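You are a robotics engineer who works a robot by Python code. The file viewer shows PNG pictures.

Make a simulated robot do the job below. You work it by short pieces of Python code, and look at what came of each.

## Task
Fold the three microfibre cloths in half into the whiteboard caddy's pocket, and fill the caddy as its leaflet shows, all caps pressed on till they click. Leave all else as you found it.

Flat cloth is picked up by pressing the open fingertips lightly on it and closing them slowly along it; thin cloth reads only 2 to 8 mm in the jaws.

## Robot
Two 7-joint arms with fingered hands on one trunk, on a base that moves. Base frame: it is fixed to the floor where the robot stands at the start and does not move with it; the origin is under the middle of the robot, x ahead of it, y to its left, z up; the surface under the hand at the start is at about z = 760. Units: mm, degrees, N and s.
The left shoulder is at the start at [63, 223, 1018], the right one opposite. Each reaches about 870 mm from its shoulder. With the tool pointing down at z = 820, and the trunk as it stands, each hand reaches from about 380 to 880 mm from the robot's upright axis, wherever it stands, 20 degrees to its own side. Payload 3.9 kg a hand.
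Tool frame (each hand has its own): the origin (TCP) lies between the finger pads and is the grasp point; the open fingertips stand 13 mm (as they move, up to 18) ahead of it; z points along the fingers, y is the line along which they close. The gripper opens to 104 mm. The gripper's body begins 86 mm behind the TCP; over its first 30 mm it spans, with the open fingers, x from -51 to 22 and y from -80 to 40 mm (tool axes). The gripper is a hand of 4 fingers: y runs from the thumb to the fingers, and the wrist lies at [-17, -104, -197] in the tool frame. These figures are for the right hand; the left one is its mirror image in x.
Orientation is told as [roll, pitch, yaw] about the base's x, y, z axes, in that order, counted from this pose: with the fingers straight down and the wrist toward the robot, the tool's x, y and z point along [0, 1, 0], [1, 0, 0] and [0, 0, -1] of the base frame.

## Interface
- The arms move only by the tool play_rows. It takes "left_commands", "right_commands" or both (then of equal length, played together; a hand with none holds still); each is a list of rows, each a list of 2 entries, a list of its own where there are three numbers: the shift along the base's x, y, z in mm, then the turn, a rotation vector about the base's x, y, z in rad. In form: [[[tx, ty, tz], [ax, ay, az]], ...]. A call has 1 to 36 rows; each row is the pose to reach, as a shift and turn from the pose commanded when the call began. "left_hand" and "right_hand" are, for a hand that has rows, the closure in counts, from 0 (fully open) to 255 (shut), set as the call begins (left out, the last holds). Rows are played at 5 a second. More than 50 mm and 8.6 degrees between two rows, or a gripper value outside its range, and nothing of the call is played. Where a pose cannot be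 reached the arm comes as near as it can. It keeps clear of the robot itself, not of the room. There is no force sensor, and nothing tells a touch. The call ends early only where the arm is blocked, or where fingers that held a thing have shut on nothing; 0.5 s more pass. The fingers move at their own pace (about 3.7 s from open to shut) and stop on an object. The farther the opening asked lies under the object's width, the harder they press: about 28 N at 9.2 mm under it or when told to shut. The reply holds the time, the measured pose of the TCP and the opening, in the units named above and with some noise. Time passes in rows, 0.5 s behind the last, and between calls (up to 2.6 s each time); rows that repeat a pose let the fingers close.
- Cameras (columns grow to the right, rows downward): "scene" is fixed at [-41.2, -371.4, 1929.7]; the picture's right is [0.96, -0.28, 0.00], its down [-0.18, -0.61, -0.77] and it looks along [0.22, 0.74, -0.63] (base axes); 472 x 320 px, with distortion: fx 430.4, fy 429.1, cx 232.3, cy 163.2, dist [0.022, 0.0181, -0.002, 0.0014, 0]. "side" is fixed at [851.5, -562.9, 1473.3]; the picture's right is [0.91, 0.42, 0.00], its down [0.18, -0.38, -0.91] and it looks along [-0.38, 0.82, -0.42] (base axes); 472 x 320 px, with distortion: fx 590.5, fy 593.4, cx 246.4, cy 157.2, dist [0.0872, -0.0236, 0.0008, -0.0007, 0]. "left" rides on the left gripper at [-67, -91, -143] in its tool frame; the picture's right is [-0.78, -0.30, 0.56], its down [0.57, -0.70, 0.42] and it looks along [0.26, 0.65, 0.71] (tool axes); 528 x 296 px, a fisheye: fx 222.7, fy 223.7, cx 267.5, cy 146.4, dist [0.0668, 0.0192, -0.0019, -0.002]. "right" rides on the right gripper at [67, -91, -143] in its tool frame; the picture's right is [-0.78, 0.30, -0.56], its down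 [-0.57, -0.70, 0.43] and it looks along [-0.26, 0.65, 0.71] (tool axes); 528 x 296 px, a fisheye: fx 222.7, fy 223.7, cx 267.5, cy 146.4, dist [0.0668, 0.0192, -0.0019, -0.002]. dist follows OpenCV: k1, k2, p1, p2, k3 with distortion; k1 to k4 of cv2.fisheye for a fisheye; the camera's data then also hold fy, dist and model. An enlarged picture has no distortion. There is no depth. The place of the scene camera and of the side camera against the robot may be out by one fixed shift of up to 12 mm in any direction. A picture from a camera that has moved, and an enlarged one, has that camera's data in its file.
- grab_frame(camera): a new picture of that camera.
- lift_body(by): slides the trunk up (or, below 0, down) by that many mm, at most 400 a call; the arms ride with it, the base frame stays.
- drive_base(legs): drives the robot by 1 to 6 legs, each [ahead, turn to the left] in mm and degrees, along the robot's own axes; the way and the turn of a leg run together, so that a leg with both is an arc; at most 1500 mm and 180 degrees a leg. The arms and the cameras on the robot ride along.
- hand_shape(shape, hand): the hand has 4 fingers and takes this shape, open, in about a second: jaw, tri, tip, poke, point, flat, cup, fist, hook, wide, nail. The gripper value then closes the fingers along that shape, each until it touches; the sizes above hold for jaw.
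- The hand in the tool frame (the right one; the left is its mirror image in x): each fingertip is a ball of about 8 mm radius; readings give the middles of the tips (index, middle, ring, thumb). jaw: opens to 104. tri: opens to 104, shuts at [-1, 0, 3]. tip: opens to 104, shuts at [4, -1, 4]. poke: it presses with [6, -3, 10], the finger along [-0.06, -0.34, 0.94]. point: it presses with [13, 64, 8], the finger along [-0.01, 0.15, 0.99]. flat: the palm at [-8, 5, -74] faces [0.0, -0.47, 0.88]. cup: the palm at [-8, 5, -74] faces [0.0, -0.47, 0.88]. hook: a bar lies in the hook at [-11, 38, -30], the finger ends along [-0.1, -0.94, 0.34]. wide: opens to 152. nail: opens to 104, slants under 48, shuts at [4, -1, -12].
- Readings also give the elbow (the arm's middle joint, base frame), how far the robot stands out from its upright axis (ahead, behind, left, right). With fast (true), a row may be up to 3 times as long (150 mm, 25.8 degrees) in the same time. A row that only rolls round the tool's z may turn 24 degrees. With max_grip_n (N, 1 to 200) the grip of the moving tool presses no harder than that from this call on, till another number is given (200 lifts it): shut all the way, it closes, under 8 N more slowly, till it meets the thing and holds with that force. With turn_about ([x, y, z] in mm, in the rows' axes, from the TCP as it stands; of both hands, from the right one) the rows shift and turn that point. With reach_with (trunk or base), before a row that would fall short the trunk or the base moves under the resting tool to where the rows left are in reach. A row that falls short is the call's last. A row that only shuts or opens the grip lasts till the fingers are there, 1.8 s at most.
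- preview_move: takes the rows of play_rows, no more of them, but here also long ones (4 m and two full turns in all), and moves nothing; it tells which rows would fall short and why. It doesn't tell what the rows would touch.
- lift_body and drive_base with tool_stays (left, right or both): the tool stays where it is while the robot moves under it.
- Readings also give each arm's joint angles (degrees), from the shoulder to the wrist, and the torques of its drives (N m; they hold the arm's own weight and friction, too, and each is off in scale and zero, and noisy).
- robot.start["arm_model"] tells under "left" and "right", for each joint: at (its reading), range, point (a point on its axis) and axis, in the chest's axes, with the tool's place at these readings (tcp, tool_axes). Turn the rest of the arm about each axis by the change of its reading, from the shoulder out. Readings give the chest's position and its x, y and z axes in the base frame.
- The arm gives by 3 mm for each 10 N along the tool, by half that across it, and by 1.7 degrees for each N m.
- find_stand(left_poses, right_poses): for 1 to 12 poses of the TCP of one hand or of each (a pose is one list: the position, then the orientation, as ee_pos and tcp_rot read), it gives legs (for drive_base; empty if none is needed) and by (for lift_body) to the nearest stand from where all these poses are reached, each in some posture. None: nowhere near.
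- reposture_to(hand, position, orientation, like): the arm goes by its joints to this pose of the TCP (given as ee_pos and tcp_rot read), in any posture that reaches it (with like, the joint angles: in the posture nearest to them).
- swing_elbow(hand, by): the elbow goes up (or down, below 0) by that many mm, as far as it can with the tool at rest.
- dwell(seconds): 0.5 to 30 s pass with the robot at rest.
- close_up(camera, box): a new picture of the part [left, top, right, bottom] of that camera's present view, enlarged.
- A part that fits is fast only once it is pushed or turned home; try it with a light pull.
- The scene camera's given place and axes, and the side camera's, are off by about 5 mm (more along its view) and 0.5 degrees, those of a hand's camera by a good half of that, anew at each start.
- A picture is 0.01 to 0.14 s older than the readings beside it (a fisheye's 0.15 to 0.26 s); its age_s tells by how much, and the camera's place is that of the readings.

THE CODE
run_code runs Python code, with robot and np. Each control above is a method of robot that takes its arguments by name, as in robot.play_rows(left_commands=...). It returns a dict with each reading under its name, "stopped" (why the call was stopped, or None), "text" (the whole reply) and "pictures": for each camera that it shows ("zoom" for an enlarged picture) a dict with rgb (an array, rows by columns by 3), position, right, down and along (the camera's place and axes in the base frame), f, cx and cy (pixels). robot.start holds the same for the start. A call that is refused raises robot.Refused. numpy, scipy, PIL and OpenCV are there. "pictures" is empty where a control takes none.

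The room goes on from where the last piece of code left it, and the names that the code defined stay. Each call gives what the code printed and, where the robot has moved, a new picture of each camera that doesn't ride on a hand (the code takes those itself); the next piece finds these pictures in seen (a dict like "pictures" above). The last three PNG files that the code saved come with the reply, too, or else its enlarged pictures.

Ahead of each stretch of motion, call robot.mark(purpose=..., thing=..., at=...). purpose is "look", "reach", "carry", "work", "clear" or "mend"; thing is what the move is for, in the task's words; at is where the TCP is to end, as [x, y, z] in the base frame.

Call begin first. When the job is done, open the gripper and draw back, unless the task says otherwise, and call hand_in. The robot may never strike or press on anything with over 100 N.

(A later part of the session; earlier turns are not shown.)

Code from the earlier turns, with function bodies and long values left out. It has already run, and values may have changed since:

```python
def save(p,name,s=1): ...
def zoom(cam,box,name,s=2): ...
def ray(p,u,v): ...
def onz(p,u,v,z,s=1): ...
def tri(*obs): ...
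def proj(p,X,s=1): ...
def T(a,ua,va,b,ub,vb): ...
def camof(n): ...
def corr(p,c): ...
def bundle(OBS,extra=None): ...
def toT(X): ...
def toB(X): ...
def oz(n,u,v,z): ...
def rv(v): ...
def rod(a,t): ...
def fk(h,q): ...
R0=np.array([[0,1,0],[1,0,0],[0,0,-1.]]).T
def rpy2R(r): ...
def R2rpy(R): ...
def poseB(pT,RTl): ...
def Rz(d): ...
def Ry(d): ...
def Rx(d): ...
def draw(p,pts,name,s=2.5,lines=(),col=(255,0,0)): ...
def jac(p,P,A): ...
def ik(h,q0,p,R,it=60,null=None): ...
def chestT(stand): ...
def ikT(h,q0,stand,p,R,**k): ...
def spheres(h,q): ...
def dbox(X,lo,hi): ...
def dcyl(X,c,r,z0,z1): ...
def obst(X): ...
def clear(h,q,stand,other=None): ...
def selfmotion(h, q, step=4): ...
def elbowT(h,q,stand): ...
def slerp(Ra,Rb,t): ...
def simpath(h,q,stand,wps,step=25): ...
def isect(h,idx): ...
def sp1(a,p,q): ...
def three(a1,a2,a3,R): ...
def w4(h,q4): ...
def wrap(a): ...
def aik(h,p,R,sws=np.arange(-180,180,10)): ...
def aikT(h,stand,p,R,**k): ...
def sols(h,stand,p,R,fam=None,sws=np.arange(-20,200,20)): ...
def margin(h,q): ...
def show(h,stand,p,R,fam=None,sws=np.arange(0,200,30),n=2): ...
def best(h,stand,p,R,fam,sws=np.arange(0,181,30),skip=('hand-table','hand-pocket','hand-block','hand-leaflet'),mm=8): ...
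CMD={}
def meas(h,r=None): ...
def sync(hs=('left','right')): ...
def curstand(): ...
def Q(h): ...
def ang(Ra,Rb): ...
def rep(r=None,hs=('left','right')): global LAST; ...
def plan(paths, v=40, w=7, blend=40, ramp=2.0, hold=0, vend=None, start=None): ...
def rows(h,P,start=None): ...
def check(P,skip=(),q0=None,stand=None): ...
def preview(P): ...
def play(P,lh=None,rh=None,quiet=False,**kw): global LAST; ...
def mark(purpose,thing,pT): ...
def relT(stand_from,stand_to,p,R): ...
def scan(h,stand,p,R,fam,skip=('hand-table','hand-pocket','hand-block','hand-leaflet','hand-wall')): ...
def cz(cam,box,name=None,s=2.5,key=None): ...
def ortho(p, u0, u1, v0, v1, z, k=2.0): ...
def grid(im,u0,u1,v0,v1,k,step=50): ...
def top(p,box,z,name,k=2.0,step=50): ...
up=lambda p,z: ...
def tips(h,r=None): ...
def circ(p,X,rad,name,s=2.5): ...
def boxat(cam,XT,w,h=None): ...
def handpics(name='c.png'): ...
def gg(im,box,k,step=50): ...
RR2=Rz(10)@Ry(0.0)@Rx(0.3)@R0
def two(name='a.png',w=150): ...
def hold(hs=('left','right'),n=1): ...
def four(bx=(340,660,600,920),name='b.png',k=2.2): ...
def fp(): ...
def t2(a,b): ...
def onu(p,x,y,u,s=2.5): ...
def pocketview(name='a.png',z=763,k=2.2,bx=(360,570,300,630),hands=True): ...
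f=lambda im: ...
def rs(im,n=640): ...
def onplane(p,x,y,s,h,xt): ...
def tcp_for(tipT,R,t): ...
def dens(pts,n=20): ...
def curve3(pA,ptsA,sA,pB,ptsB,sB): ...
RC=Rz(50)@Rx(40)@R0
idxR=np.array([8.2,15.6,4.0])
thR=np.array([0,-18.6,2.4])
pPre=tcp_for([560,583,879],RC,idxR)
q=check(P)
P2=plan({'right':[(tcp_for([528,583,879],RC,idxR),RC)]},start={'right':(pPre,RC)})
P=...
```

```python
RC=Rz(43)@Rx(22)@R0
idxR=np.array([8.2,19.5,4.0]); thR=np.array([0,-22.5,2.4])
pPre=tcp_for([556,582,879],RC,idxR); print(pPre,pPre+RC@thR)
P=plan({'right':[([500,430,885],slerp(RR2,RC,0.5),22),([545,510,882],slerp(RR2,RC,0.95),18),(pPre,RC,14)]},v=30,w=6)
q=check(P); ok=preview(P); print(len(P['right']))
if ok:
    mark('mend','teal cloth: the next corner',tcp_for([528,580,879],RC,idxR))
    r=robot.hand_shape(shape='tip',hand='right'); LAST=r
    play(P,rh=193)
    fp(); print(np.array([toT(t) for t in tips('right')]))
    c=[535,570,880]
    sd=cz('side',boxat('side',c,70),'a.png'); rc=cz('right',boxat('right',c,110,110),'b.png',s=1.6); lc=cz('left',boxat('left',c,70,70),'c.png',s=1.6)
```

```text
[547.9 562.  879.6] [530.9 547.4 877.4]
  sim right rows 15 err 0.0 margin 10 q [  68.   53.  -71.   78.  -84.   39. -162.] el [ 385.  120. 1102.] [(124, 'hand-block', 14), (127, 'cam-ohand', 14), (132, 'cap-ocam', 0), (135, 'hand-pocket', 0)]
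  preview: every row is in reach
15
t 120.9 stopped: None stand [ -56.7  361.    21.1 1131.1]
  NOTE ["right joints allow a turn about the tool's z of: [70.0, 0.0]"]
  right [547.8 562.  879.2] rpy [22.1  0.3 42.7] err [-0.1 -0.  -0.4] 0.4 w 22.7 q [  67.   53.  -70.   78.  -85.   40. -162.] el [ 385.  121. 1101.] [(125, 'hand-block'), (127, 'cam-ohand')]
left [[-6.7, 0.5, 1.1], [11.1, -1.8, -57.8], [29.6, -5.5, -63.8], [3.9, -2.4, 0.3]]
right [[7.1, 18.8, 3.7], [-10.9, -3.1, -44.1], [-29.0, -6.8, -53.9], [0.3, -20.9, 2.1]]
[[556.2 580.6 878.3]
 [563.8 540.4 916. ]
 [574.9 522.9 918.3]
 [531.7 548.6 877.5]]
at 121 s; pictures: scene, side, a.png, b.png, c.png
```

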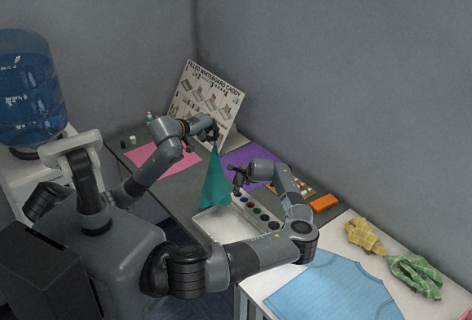

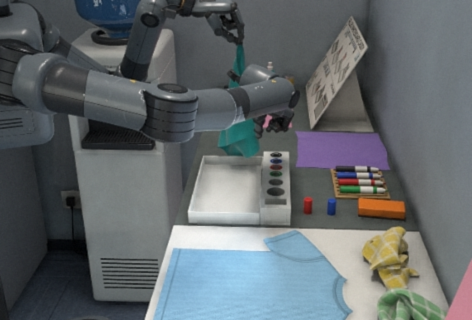

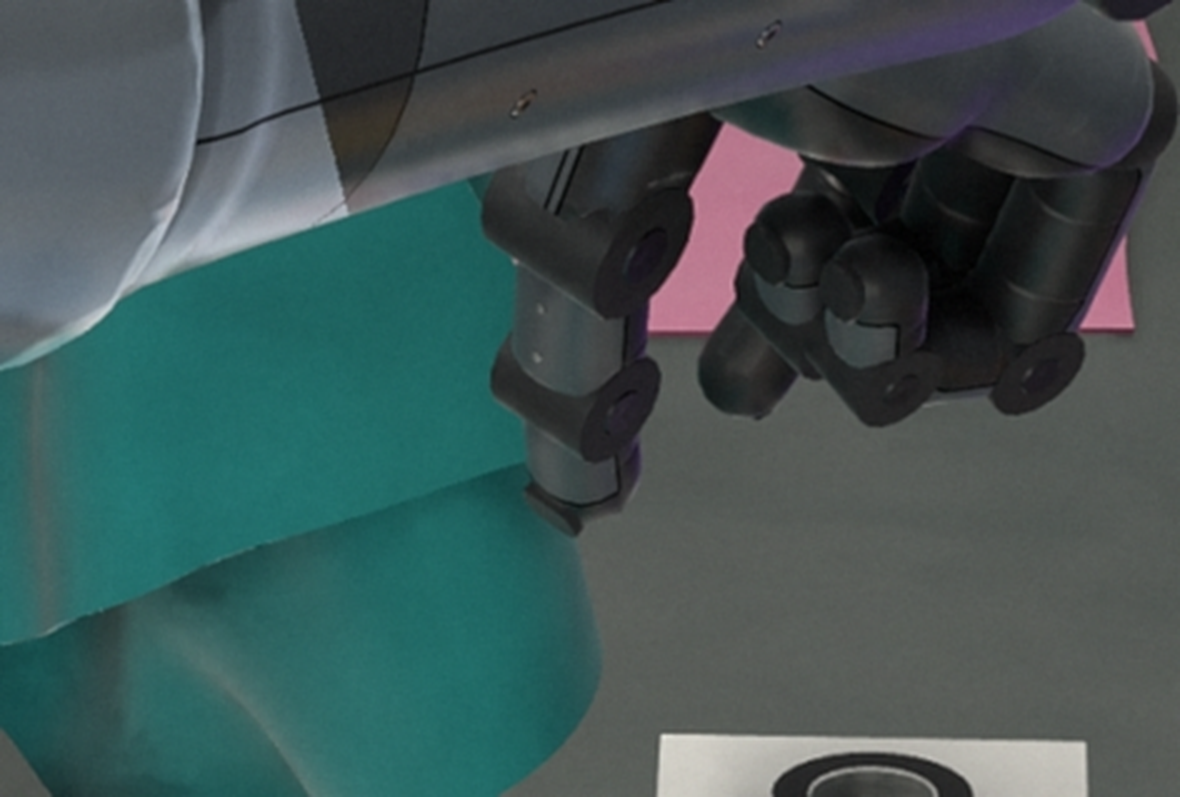

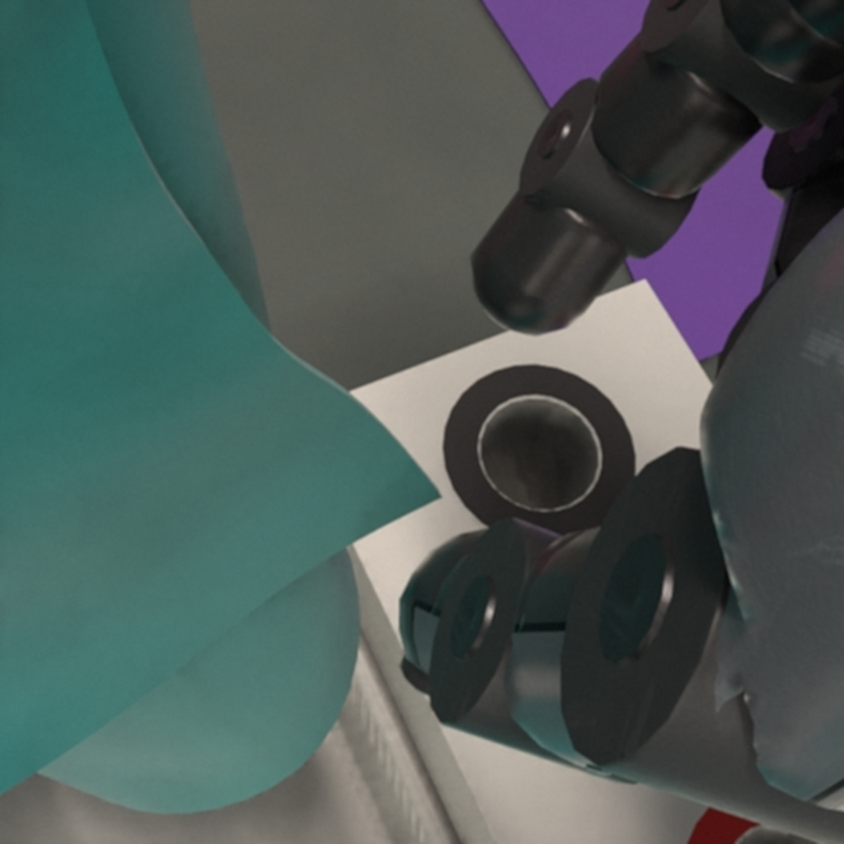

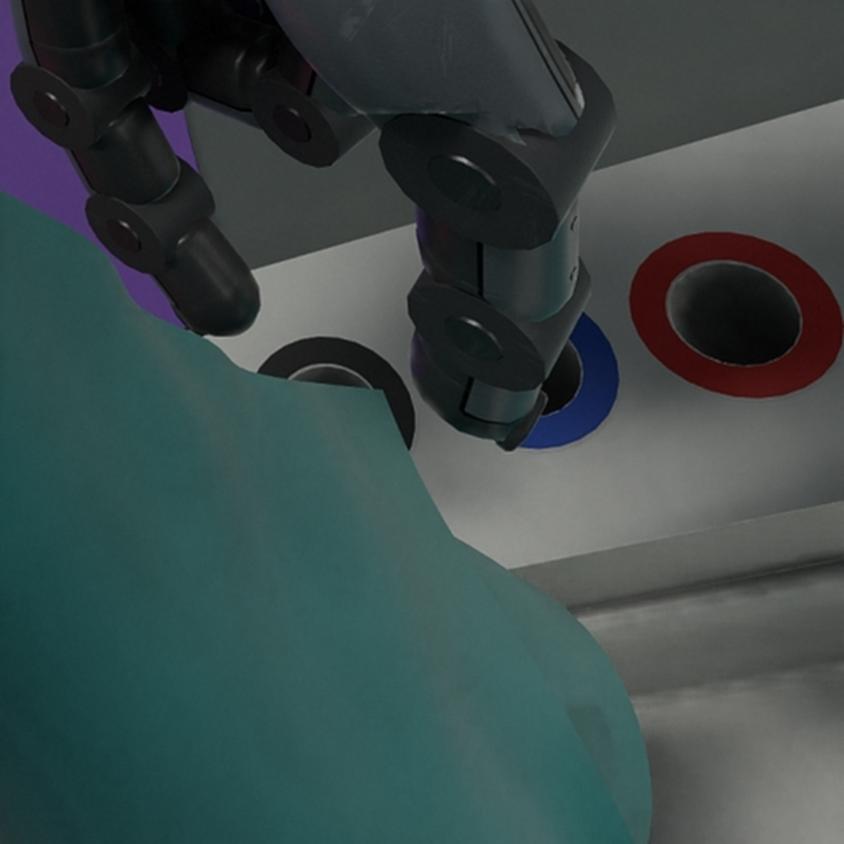

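```python
for nm,o in (('corner LR',[(lc,383,390,1.6),(rc,441,496,1.6)]),('idx LR',[(lc,220,296,1.6),(rc,532,273,1.6)]),('idx LS',[(lc,220,296,1.6),(sd,743,371,2.5)]),('idx RS',[(rc,532,273,1.6),(sd,743,371,2.5)]),('th LS',[(lc,464,385,1.6),(sd,588,462,2.5)]),('th LR',[(lc,464,385,1.6),(rc,472,603,1.6)])):
    X,e=tri(*o); print(nm,toT(X).round(1),e)
```

```text
corner LR [537.7 568.2 865.6] [3.9, 3.9]
idx LR [564.8 591.7 860.5] [2.7, 2.7]
idx LS [557.4 589.9 876.3] [0.8, 0.8]
idx RS [556.1 582.1 878.7] [2.3, 2.3]
th LS [534.  558.5 873.8] [1.1, 1.1]
th LR [533.9 555.  868.3] [4.2, 4.2]
at 121 s; pictures: none, as the robot has not moved
```

```python
p0=CMD['right'][0].copy()
P={'right':[(p0+np.array(d),RC) for d in [(-6,-4,1),(-15,-6.5,2),(-23,-7,2.5),(-28,-7,2.5)]]}
play(P)
c=[525,570,880]
sd=cz('side',boxat('side',c,70),'a.png'); rc=cz('right',boxat('right',c,110,110),'b.png',s=1.6); lc=cz('left',boxat('left',c,70,70),'c.png',s=1.6)
```

```text
t 122.0 stopped: None stand [ -56.8  360.8   21.1 1131.1]
  NOTE ["right joints allow a turn about the tool's z of: [70.0, 0.0]"]
  right [519.5 554.3 882. ] rpy [22.   0.1 42.7] err [-0.5 -0.8 -0.1] 0.3 w 22.7 q [  67.   56.  -71.   86.  -89.   39. -155.] el [ 381.  102. 1110.] [(126, 'cam-ohand'), (127, 'hand-block')]
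at 123 s; pictures: scene, side, a.png, b.png, c.png
```

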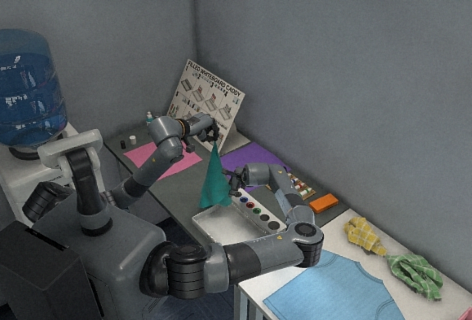

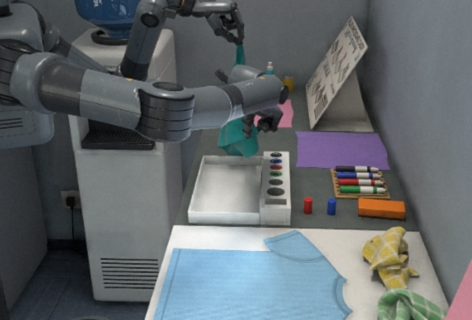

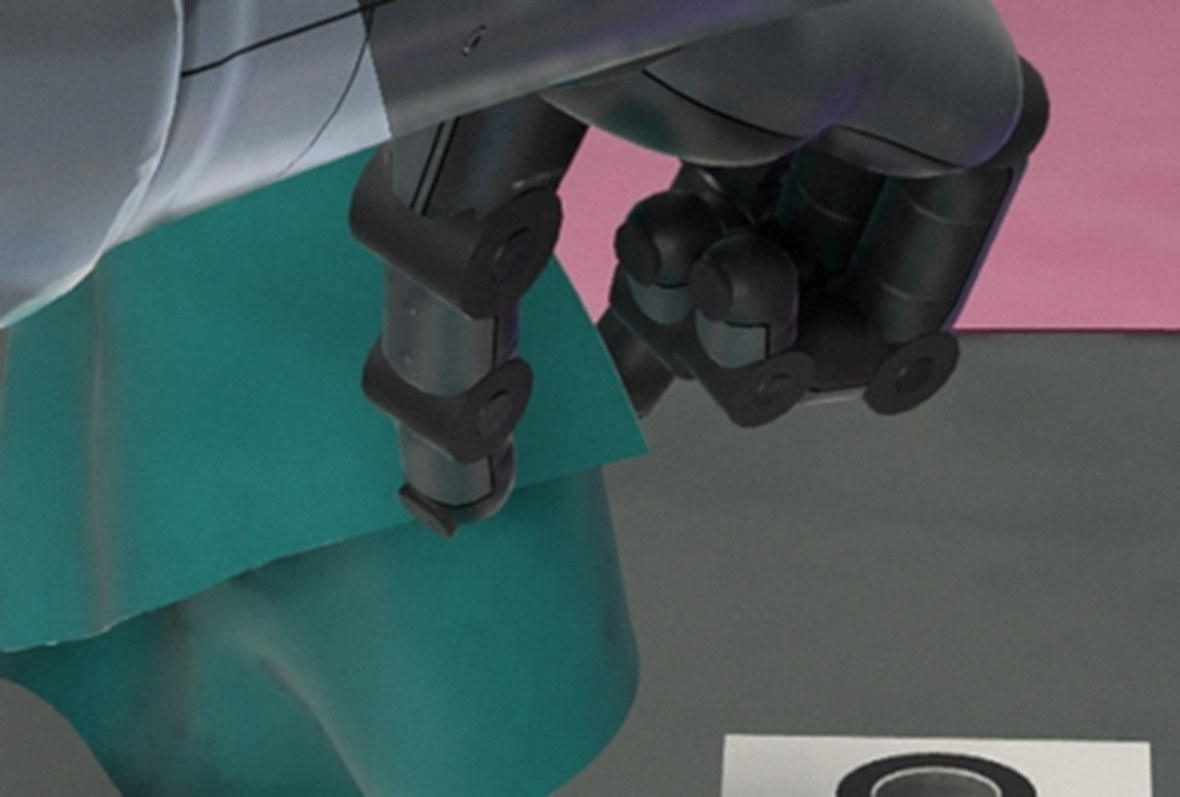

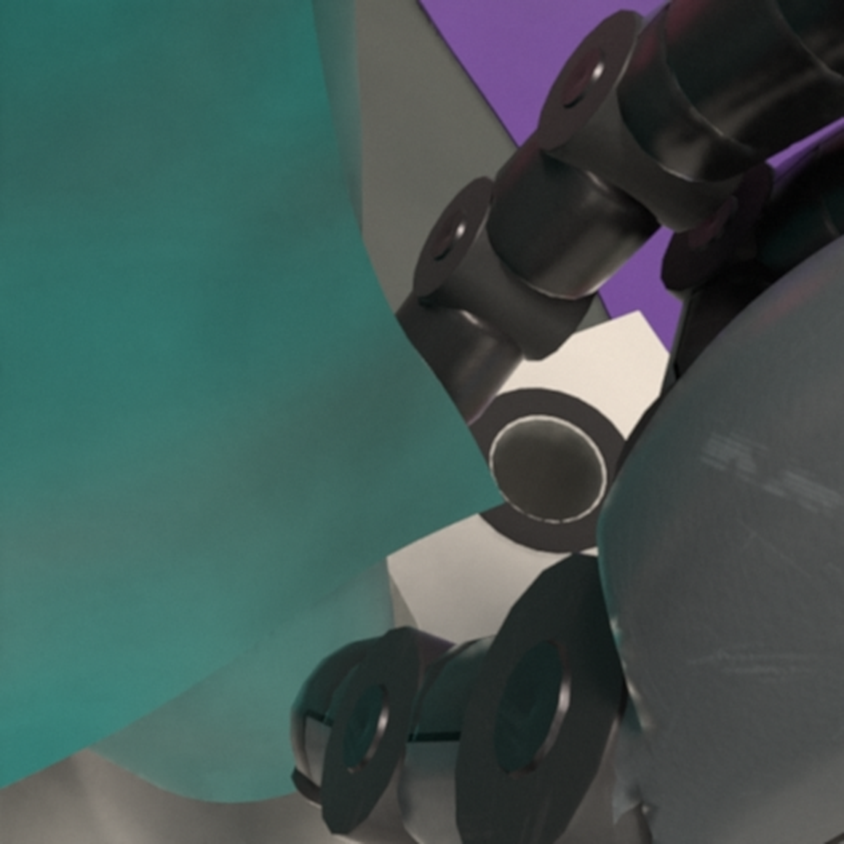

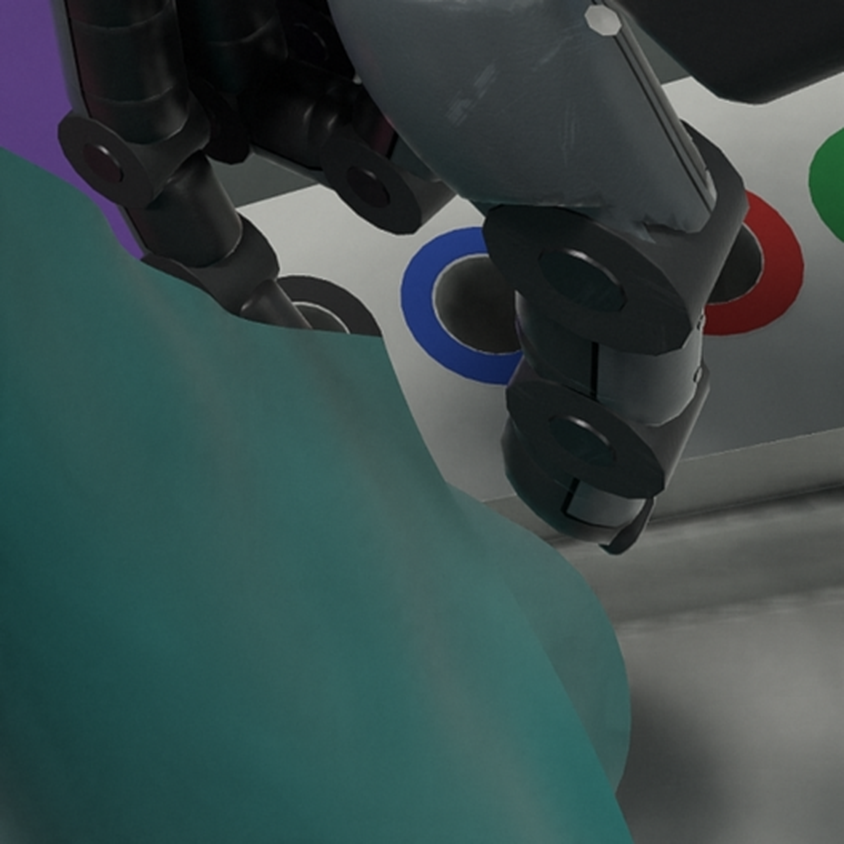

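```python
p0=CMD['right'][0].copy()
P={'right':[(p0+np.array([-3,0,0]),RC)]*3}
play(P,rh=255,max_grip_n=10); fp()
c=[520,565,880]
sd=cz('side',boxat('side',c,70),'a.png'); rc=cz('right',boxat('right',c,110,110),'b.png',s=1.6); lc=cz('left',boxat('left',c,70,70),'c.png',s=1.6)
```

```text
t 123.6 stopped: None stand [ -56.6  360.9   21.1 1131.1]
  NOTE ["right joints allow a turn about the tool's z of: [80.0, 0.0]"]
  right [516.8 554.6 882.3] rpy [22.1  0.2 42.7] err [-0.2 -0.5  0.2] 0.4 w 0.0 q [  67.   57.  -72.   86.  -89.   39. -154.] el [ 381.  102. 1111.] [(126, 'cam-ohand'), (127, 'hand-block')]
left [[-6.7, 0.5, 1.1], [11.1, -1.8, -57.8], [29.6, -5.5, -63.8], [3.9, -2.4, 0.3]]
right [[7.0, 6.2, 5.1], [-10.9, -3.1, -44.1], [-29.0, -6.8, -53.9], [-0.3, -8.4, 3.8]]
at 124 s; pictures: scene, side, a.png, b.png, c.png
```

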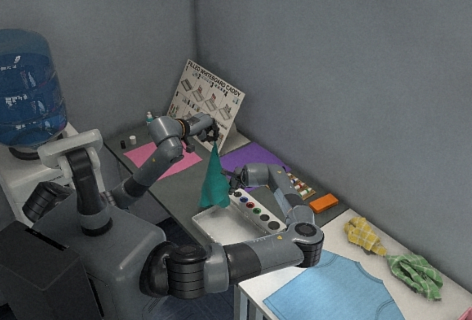

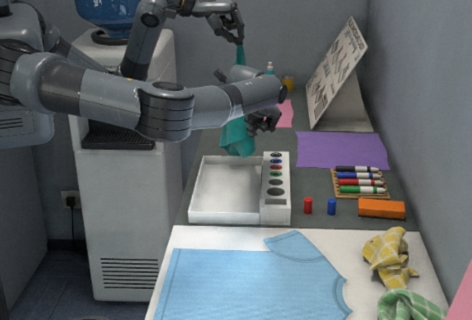

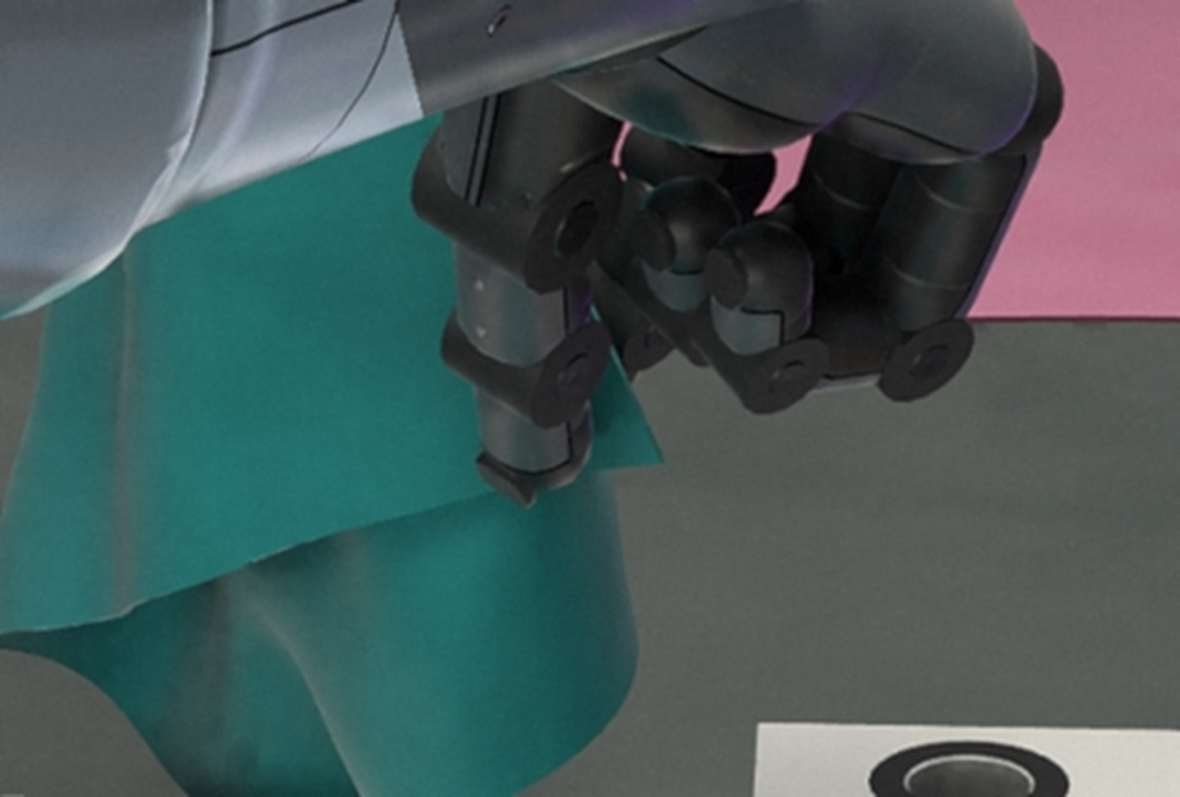

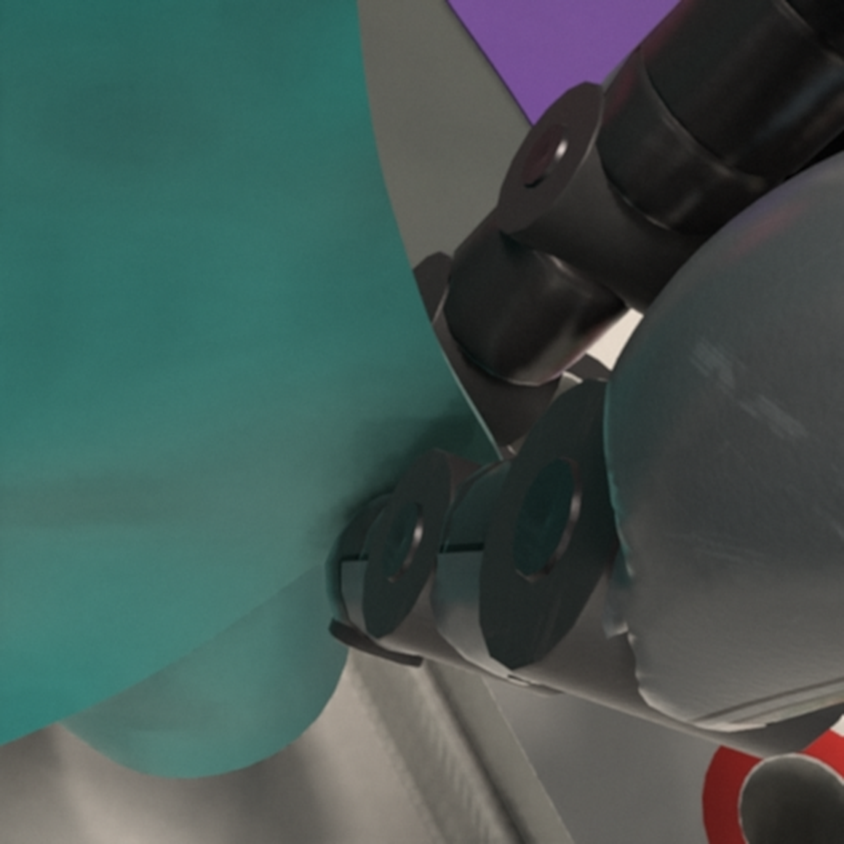

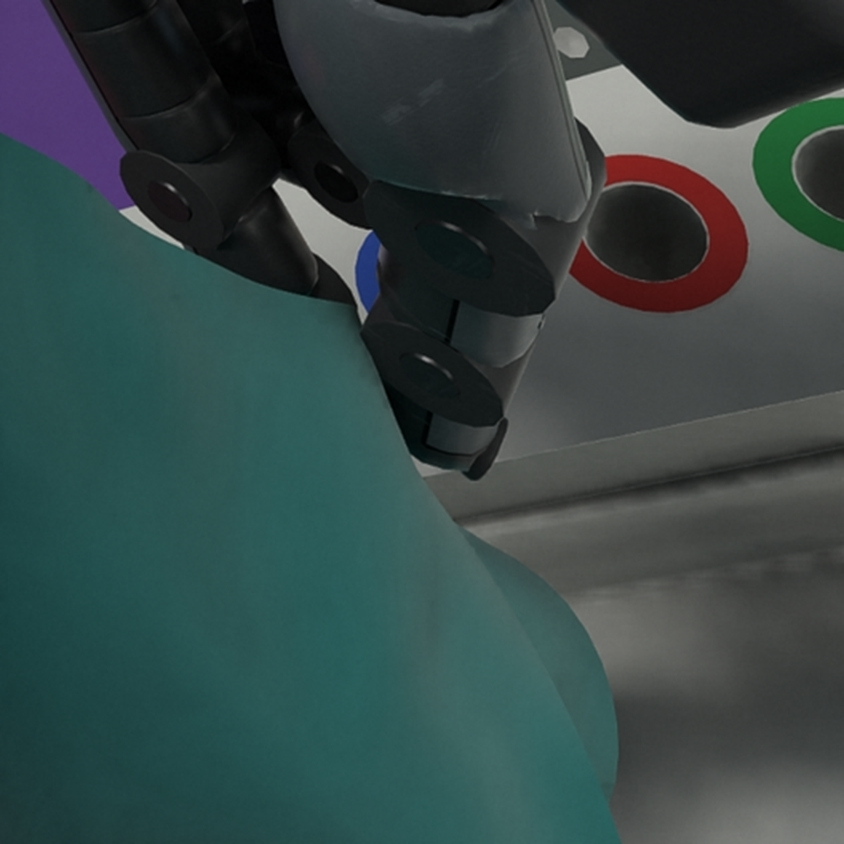

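```python
r=robot.grab_frame(camera='right'); print(r['text'])
rc=cz('right',boxat('right',CMD['right'][0],60,60),'b.png',s=1.6); sc=cz('scene',boxat('scene',CMD['right'][0],45),'a.png')
```

```text
taken
at 125 s; pictures: b.png, a.png
```

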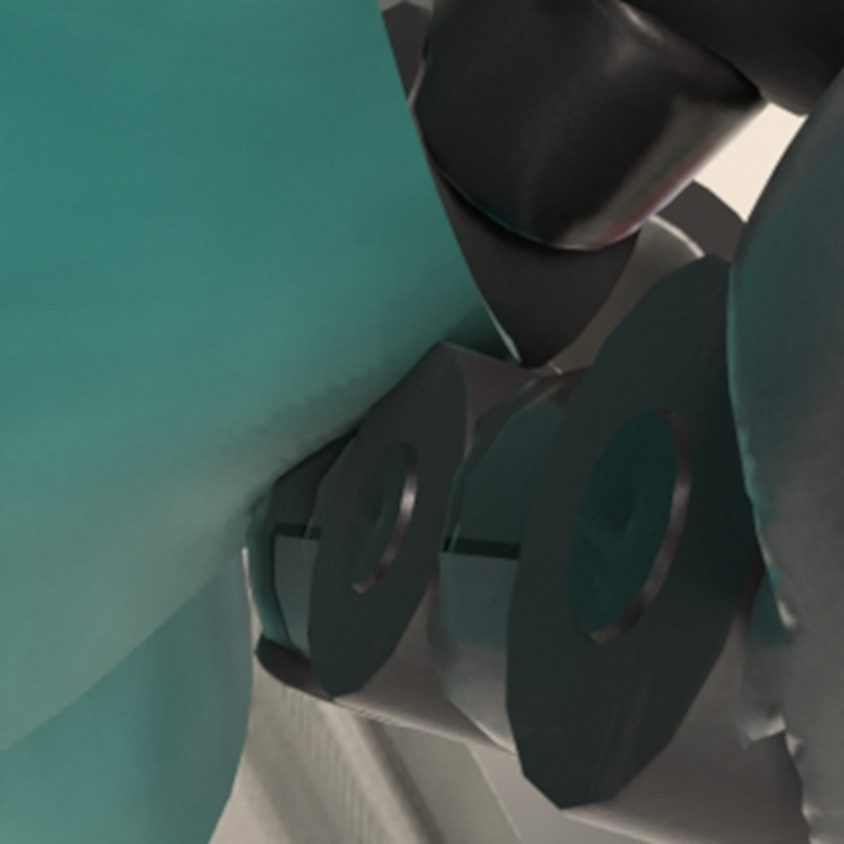

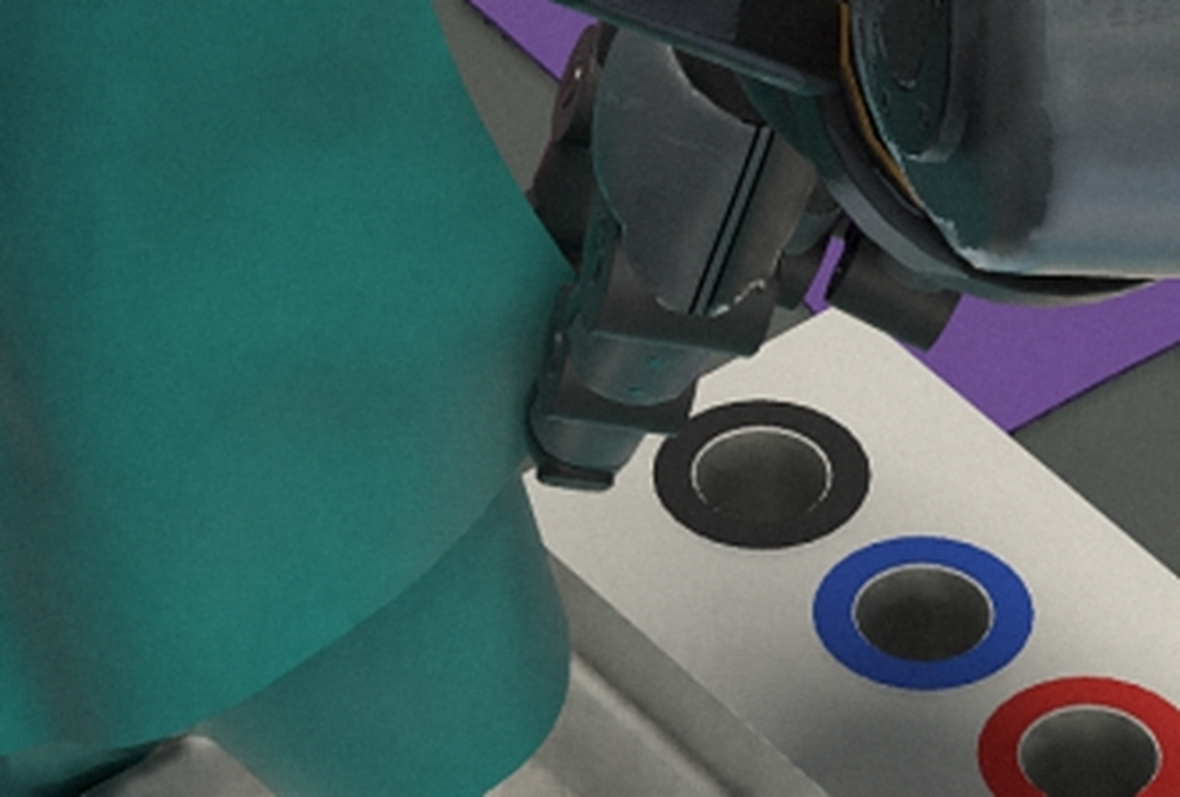

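```python
RD=Ry(-25)@R0
pl0,Rl0=CMD['left']; pr0,Rr0=CMD['right']
pl1=np.array([440,578,1045.]); d0=pr0-pl0; L0=np.linalg.norm(d0); d0/=L0; d1=np.array([0,-1,-0.02]); d1/=np.linalg.norm(d1)
om=np.arccos(d0@d1); N=17; PL=[];PR=[]
for i in range(1,N+1):
    t=i/N; s=t*t*(3-2*t)
    d=(np.sin((1-s)*om)*d0+np.sin(s*om)*d1)/np.sin(om); Ld=L0+(224-L0)*min(1,3*t)
    pl=pl0+(pl1-pl0)*s**1.5
    PL.append((pl,slerp(Rl0,RD,s))); PR.append((pl+d*Ld,slerp(Rr0,RD,s)))
P={'left':PL,'right':PR}
q=check(P); ok=preview(P)
print(np.array([p for p,R in PR]).round(0)[::3])
```

```text
sim left rows 17 err 0.1 margin 12 q [ 30.  15. -29. 132.   6. -90.  28.] el [ 80. 698. 901.] [(50, 'cam-ocam', 16), (105, 'elbow-chest', 15), (125, 'hand-ocam', 0), (189, 'elbow-disp', 9)]
  sim right rows 17 err 11.3 margin 0 q [ 134.   84. -114.  143. -124.   83.  -72.] el [ 278.   28. 1324.] [(50, 'cam-ocam', 16), (94, 'wrist-chest', 16), (125, 'cam-ohand', 0), (129, 'hand-block', 0)]
  preview: every row is in reach
[[ 517.  552.  884.]
 [ 512.  514.  895.]
 [ 499.  451.  922.]
 [ 478.  395.  965.]
 [ 455.  363. 1011.]
 [ 441.  354. 1038.]]
at 125 s; pictures: scene, side
```

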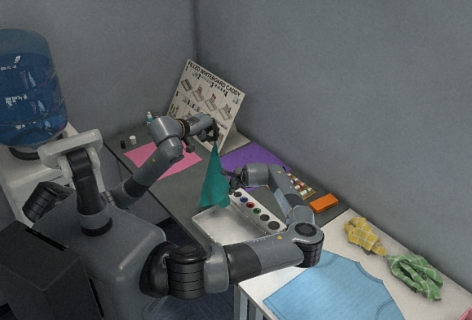

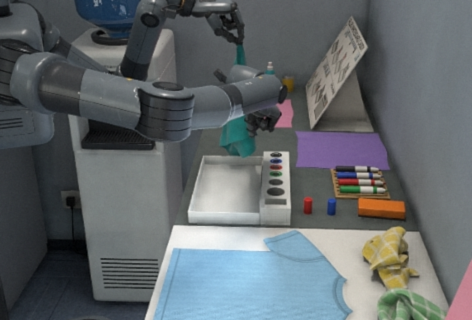

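```python
RDl=Ry(-22)@R0; RDr=Rz(0)@Ry(3)@R0
pl1=np.array([425,578,1038.]); d1=np.array([0,-1,-0.02]); d1/=np.linalg.norm(d1)
om=np.arccos(d0@d1); N=17; PL=[];PR=[]
for i in range(1,N+1):
    t=i/N; s=t*t*(3-2*t)
    d=(np.sin((1-s)*om)*d0+np.sin(s*om)*d1)/np.sin(om); Ld=L0+(224-L0)*min(1,3*t)
    pl=pl0+(pl1-pl0)*s**1.5
    PL.append((pl,slerp(Rl0,RDl,s))); PR.append((pl+d*Ld,slerp(Rr0,RDr,s)))
P={'left':PL,'right':PR}
q=check(P); ok=preview(P)
dv=PR[-1][0]-PL[-1][0]
way=[(425,1000),(520,890),(490,880),(440,850),(408,797)]
P2=plan({'left':[([u,578,z],RDl) for u,z in way],'right':[(np.array([u,578,z])+dv,RDr) for u,z in way]},v=20,start={'left':PL[-1],'right':PR[-1]})
check(P2,q0=q)
```

```text
sim left rows 17 err 0.1 margin 11 q [ 30.  14. -29. 133.   7. -94.  28.] el [ 78. 696. 899.] [(78, 'cam-ocam', 12), (103, 'elbow-chest', 15), (125, 'hand-ocam', 0), (190, 'elbow-disp', 5)]
  sim right rows 17 err 0.0 margin 15 q [  89.   90.  -66.  129. -100.   88.  -99.] el [ 303.   -4. 1239.] [(78, 'cam-ocam', 12), (125, 'cam-ohand', 0), (129, 'hand-block', 0), (145, 'hand-pocket', 0)]
  preview: every row is in reach
  sim left rows 19 err 0.0 margin 11 q [ -1.  21. -41. 120. -12. -52.  32.] el [-87. 680. 854.] [(54, 'fore-chest', 18), (63, 'hand-pocket', 18), (79, 'cam-ocam', 0), (85, 'elbow-chest', 10)]
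  sim right rows 19 err 0.0 margin 14 q [  67.   74.  -84.  129. -138.   76.  -77.] el [ 349.   29. 1143.] [(65, 'hand-pocket', 18), (79, 'cam-ocam', 0), (94, 'hand-table', 18), (121, 'hand-block', 18)]
at 125 s; pictures: scene, side
```

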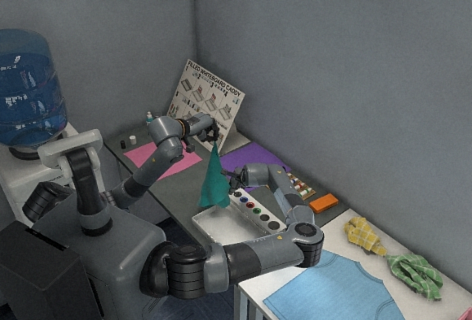

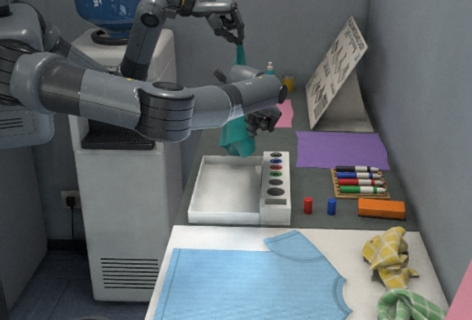

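```python
mark('mend','teal cloth: spread it between both hands',PR[-1][0])
play(P); fp()
```

```text
t 128.7 stopped: None stand [ -56.5  360.9   21.1 1130.6]
  NOTE ["left joints allow a turn about the tool's z of: [230.0, -50.0]", "right joints allow a turn about the tool's z of: [290.0, -50.0]"]
  left [ 425.4  578.  1038.4] rpy [  0.1 -22.1   0. ] err [0.4 0.  0.4] 0.1 w 4.1 q [ 30.  15. -29. 133.   7. -94.  28.] el [ 78. 700. 900.] [(79, 'cam-ocam'), (106, 'elbow-chest')]
  right [ 425.2  353.8 1033.8] rpy [-0.1  3.   0.2] err [ 0.2 -0.3  0.3] 0.2 w 0.0 q [  89.   90.  -66.  129. -100.   88.  -99.] el [ 302.   -4. 1239.] [(79, 'cam-ocam'), (168, 'wrist-chest')]
left [[-6.7, 0.5, 1.1], [11.1, -1.8, -57.8], [29.6, -5.5, -63.8], [3.9, -2.4, 0.3]]
right [[7.1, 2.6, 4.2], [-11.6, -1.8, -57.2], [-30.1, -4.3, -65.2], [-3.5, -5.4, 1.3]]
at 129 s; pictures: scene, side
```

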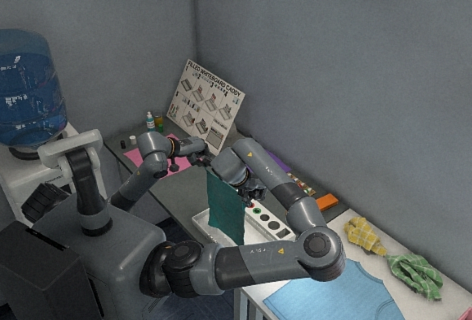

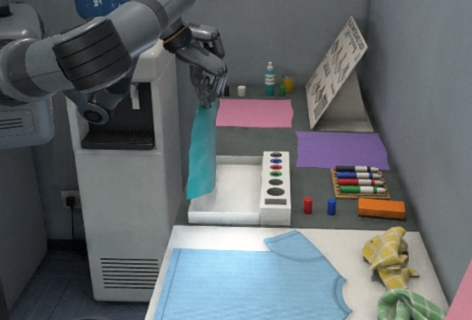

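```python
sd=cz('side',boxat('side',[440,466,900],220),'a.png'); sc=cz('scene',boxat('scene',[440,466,900],170),'b.png'); handpics('c.png')
```

```text
at 130 s; pictures: a.png, b.png, c.png
```

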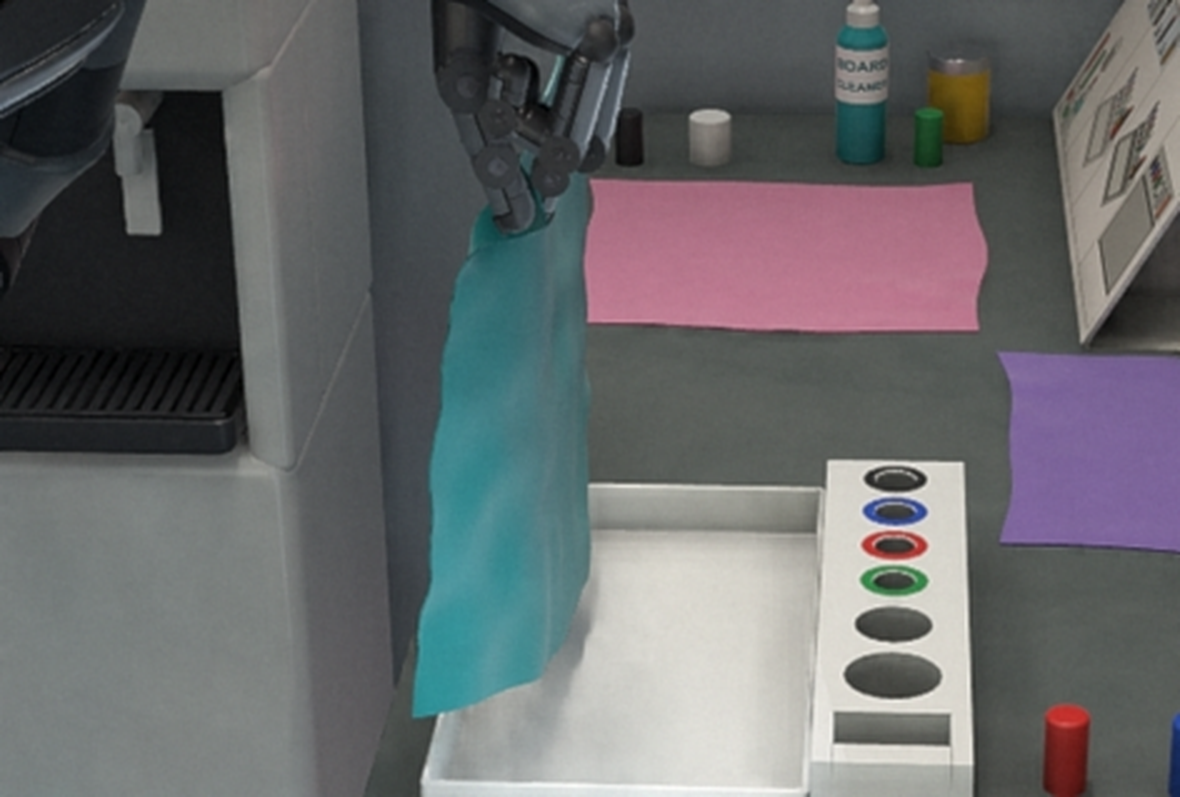

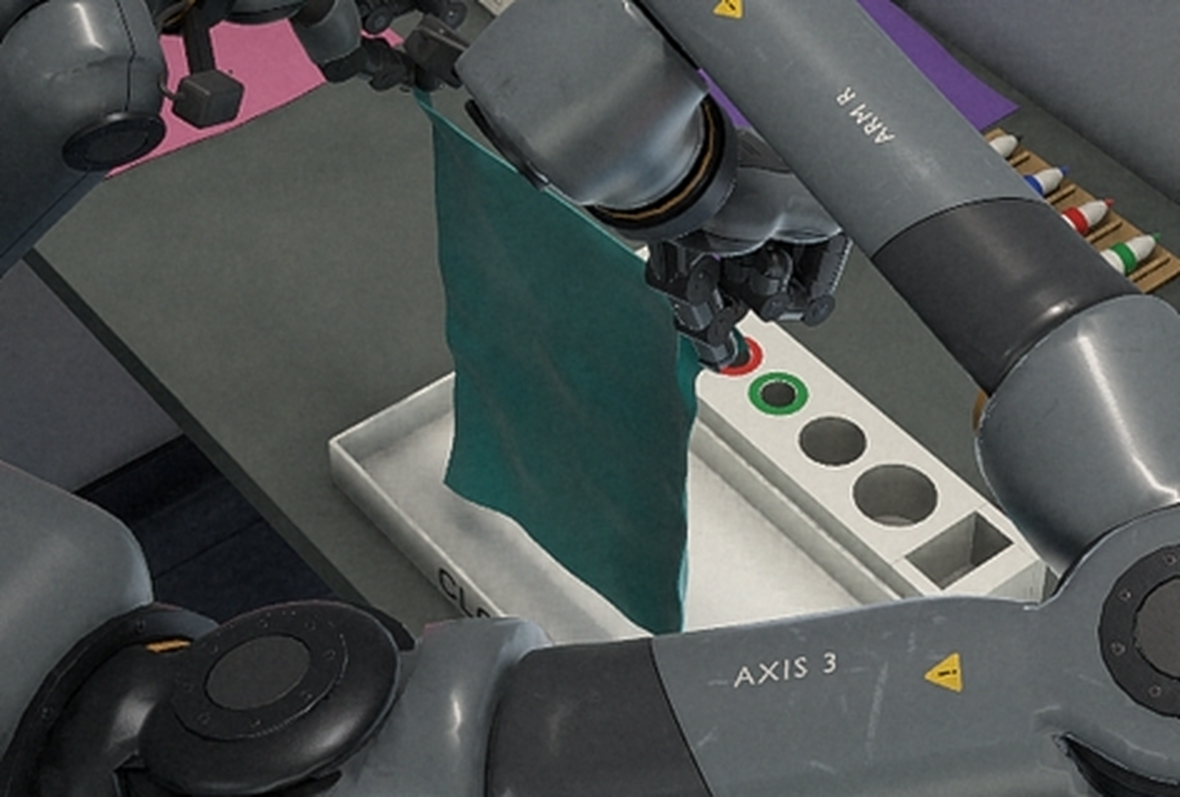

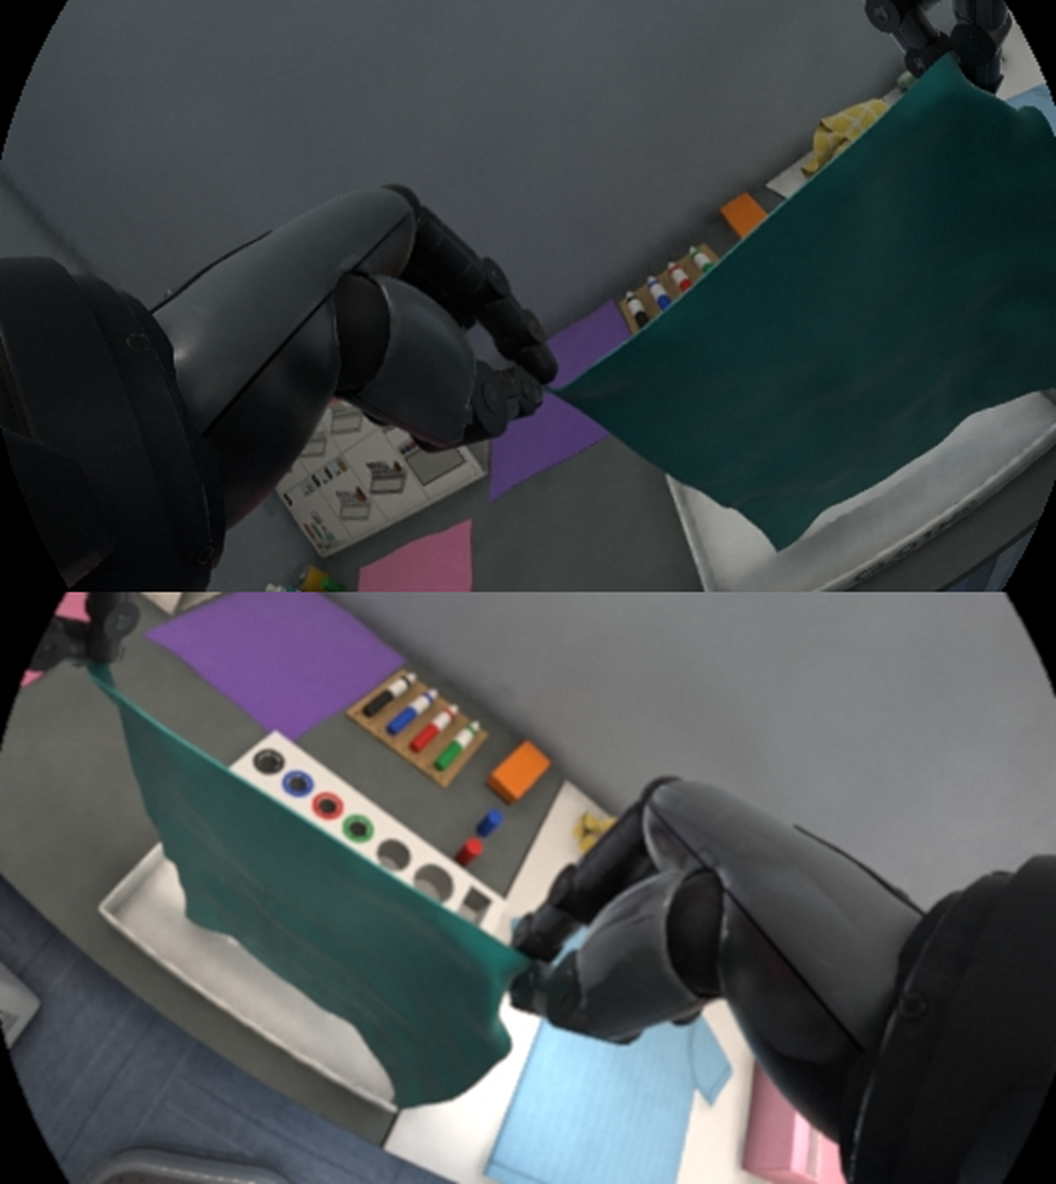

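```python
lc=cz('left',[300,0,528,296],'a.png',s=2); rc=cz('right',[20,0,300,296],'b.png',s=2)
sd2=cz('side',boxat('side',[420,354,1025],60),'c.png')
```

```text
at 130 s; pictures: a.png, b.png, c.png
```

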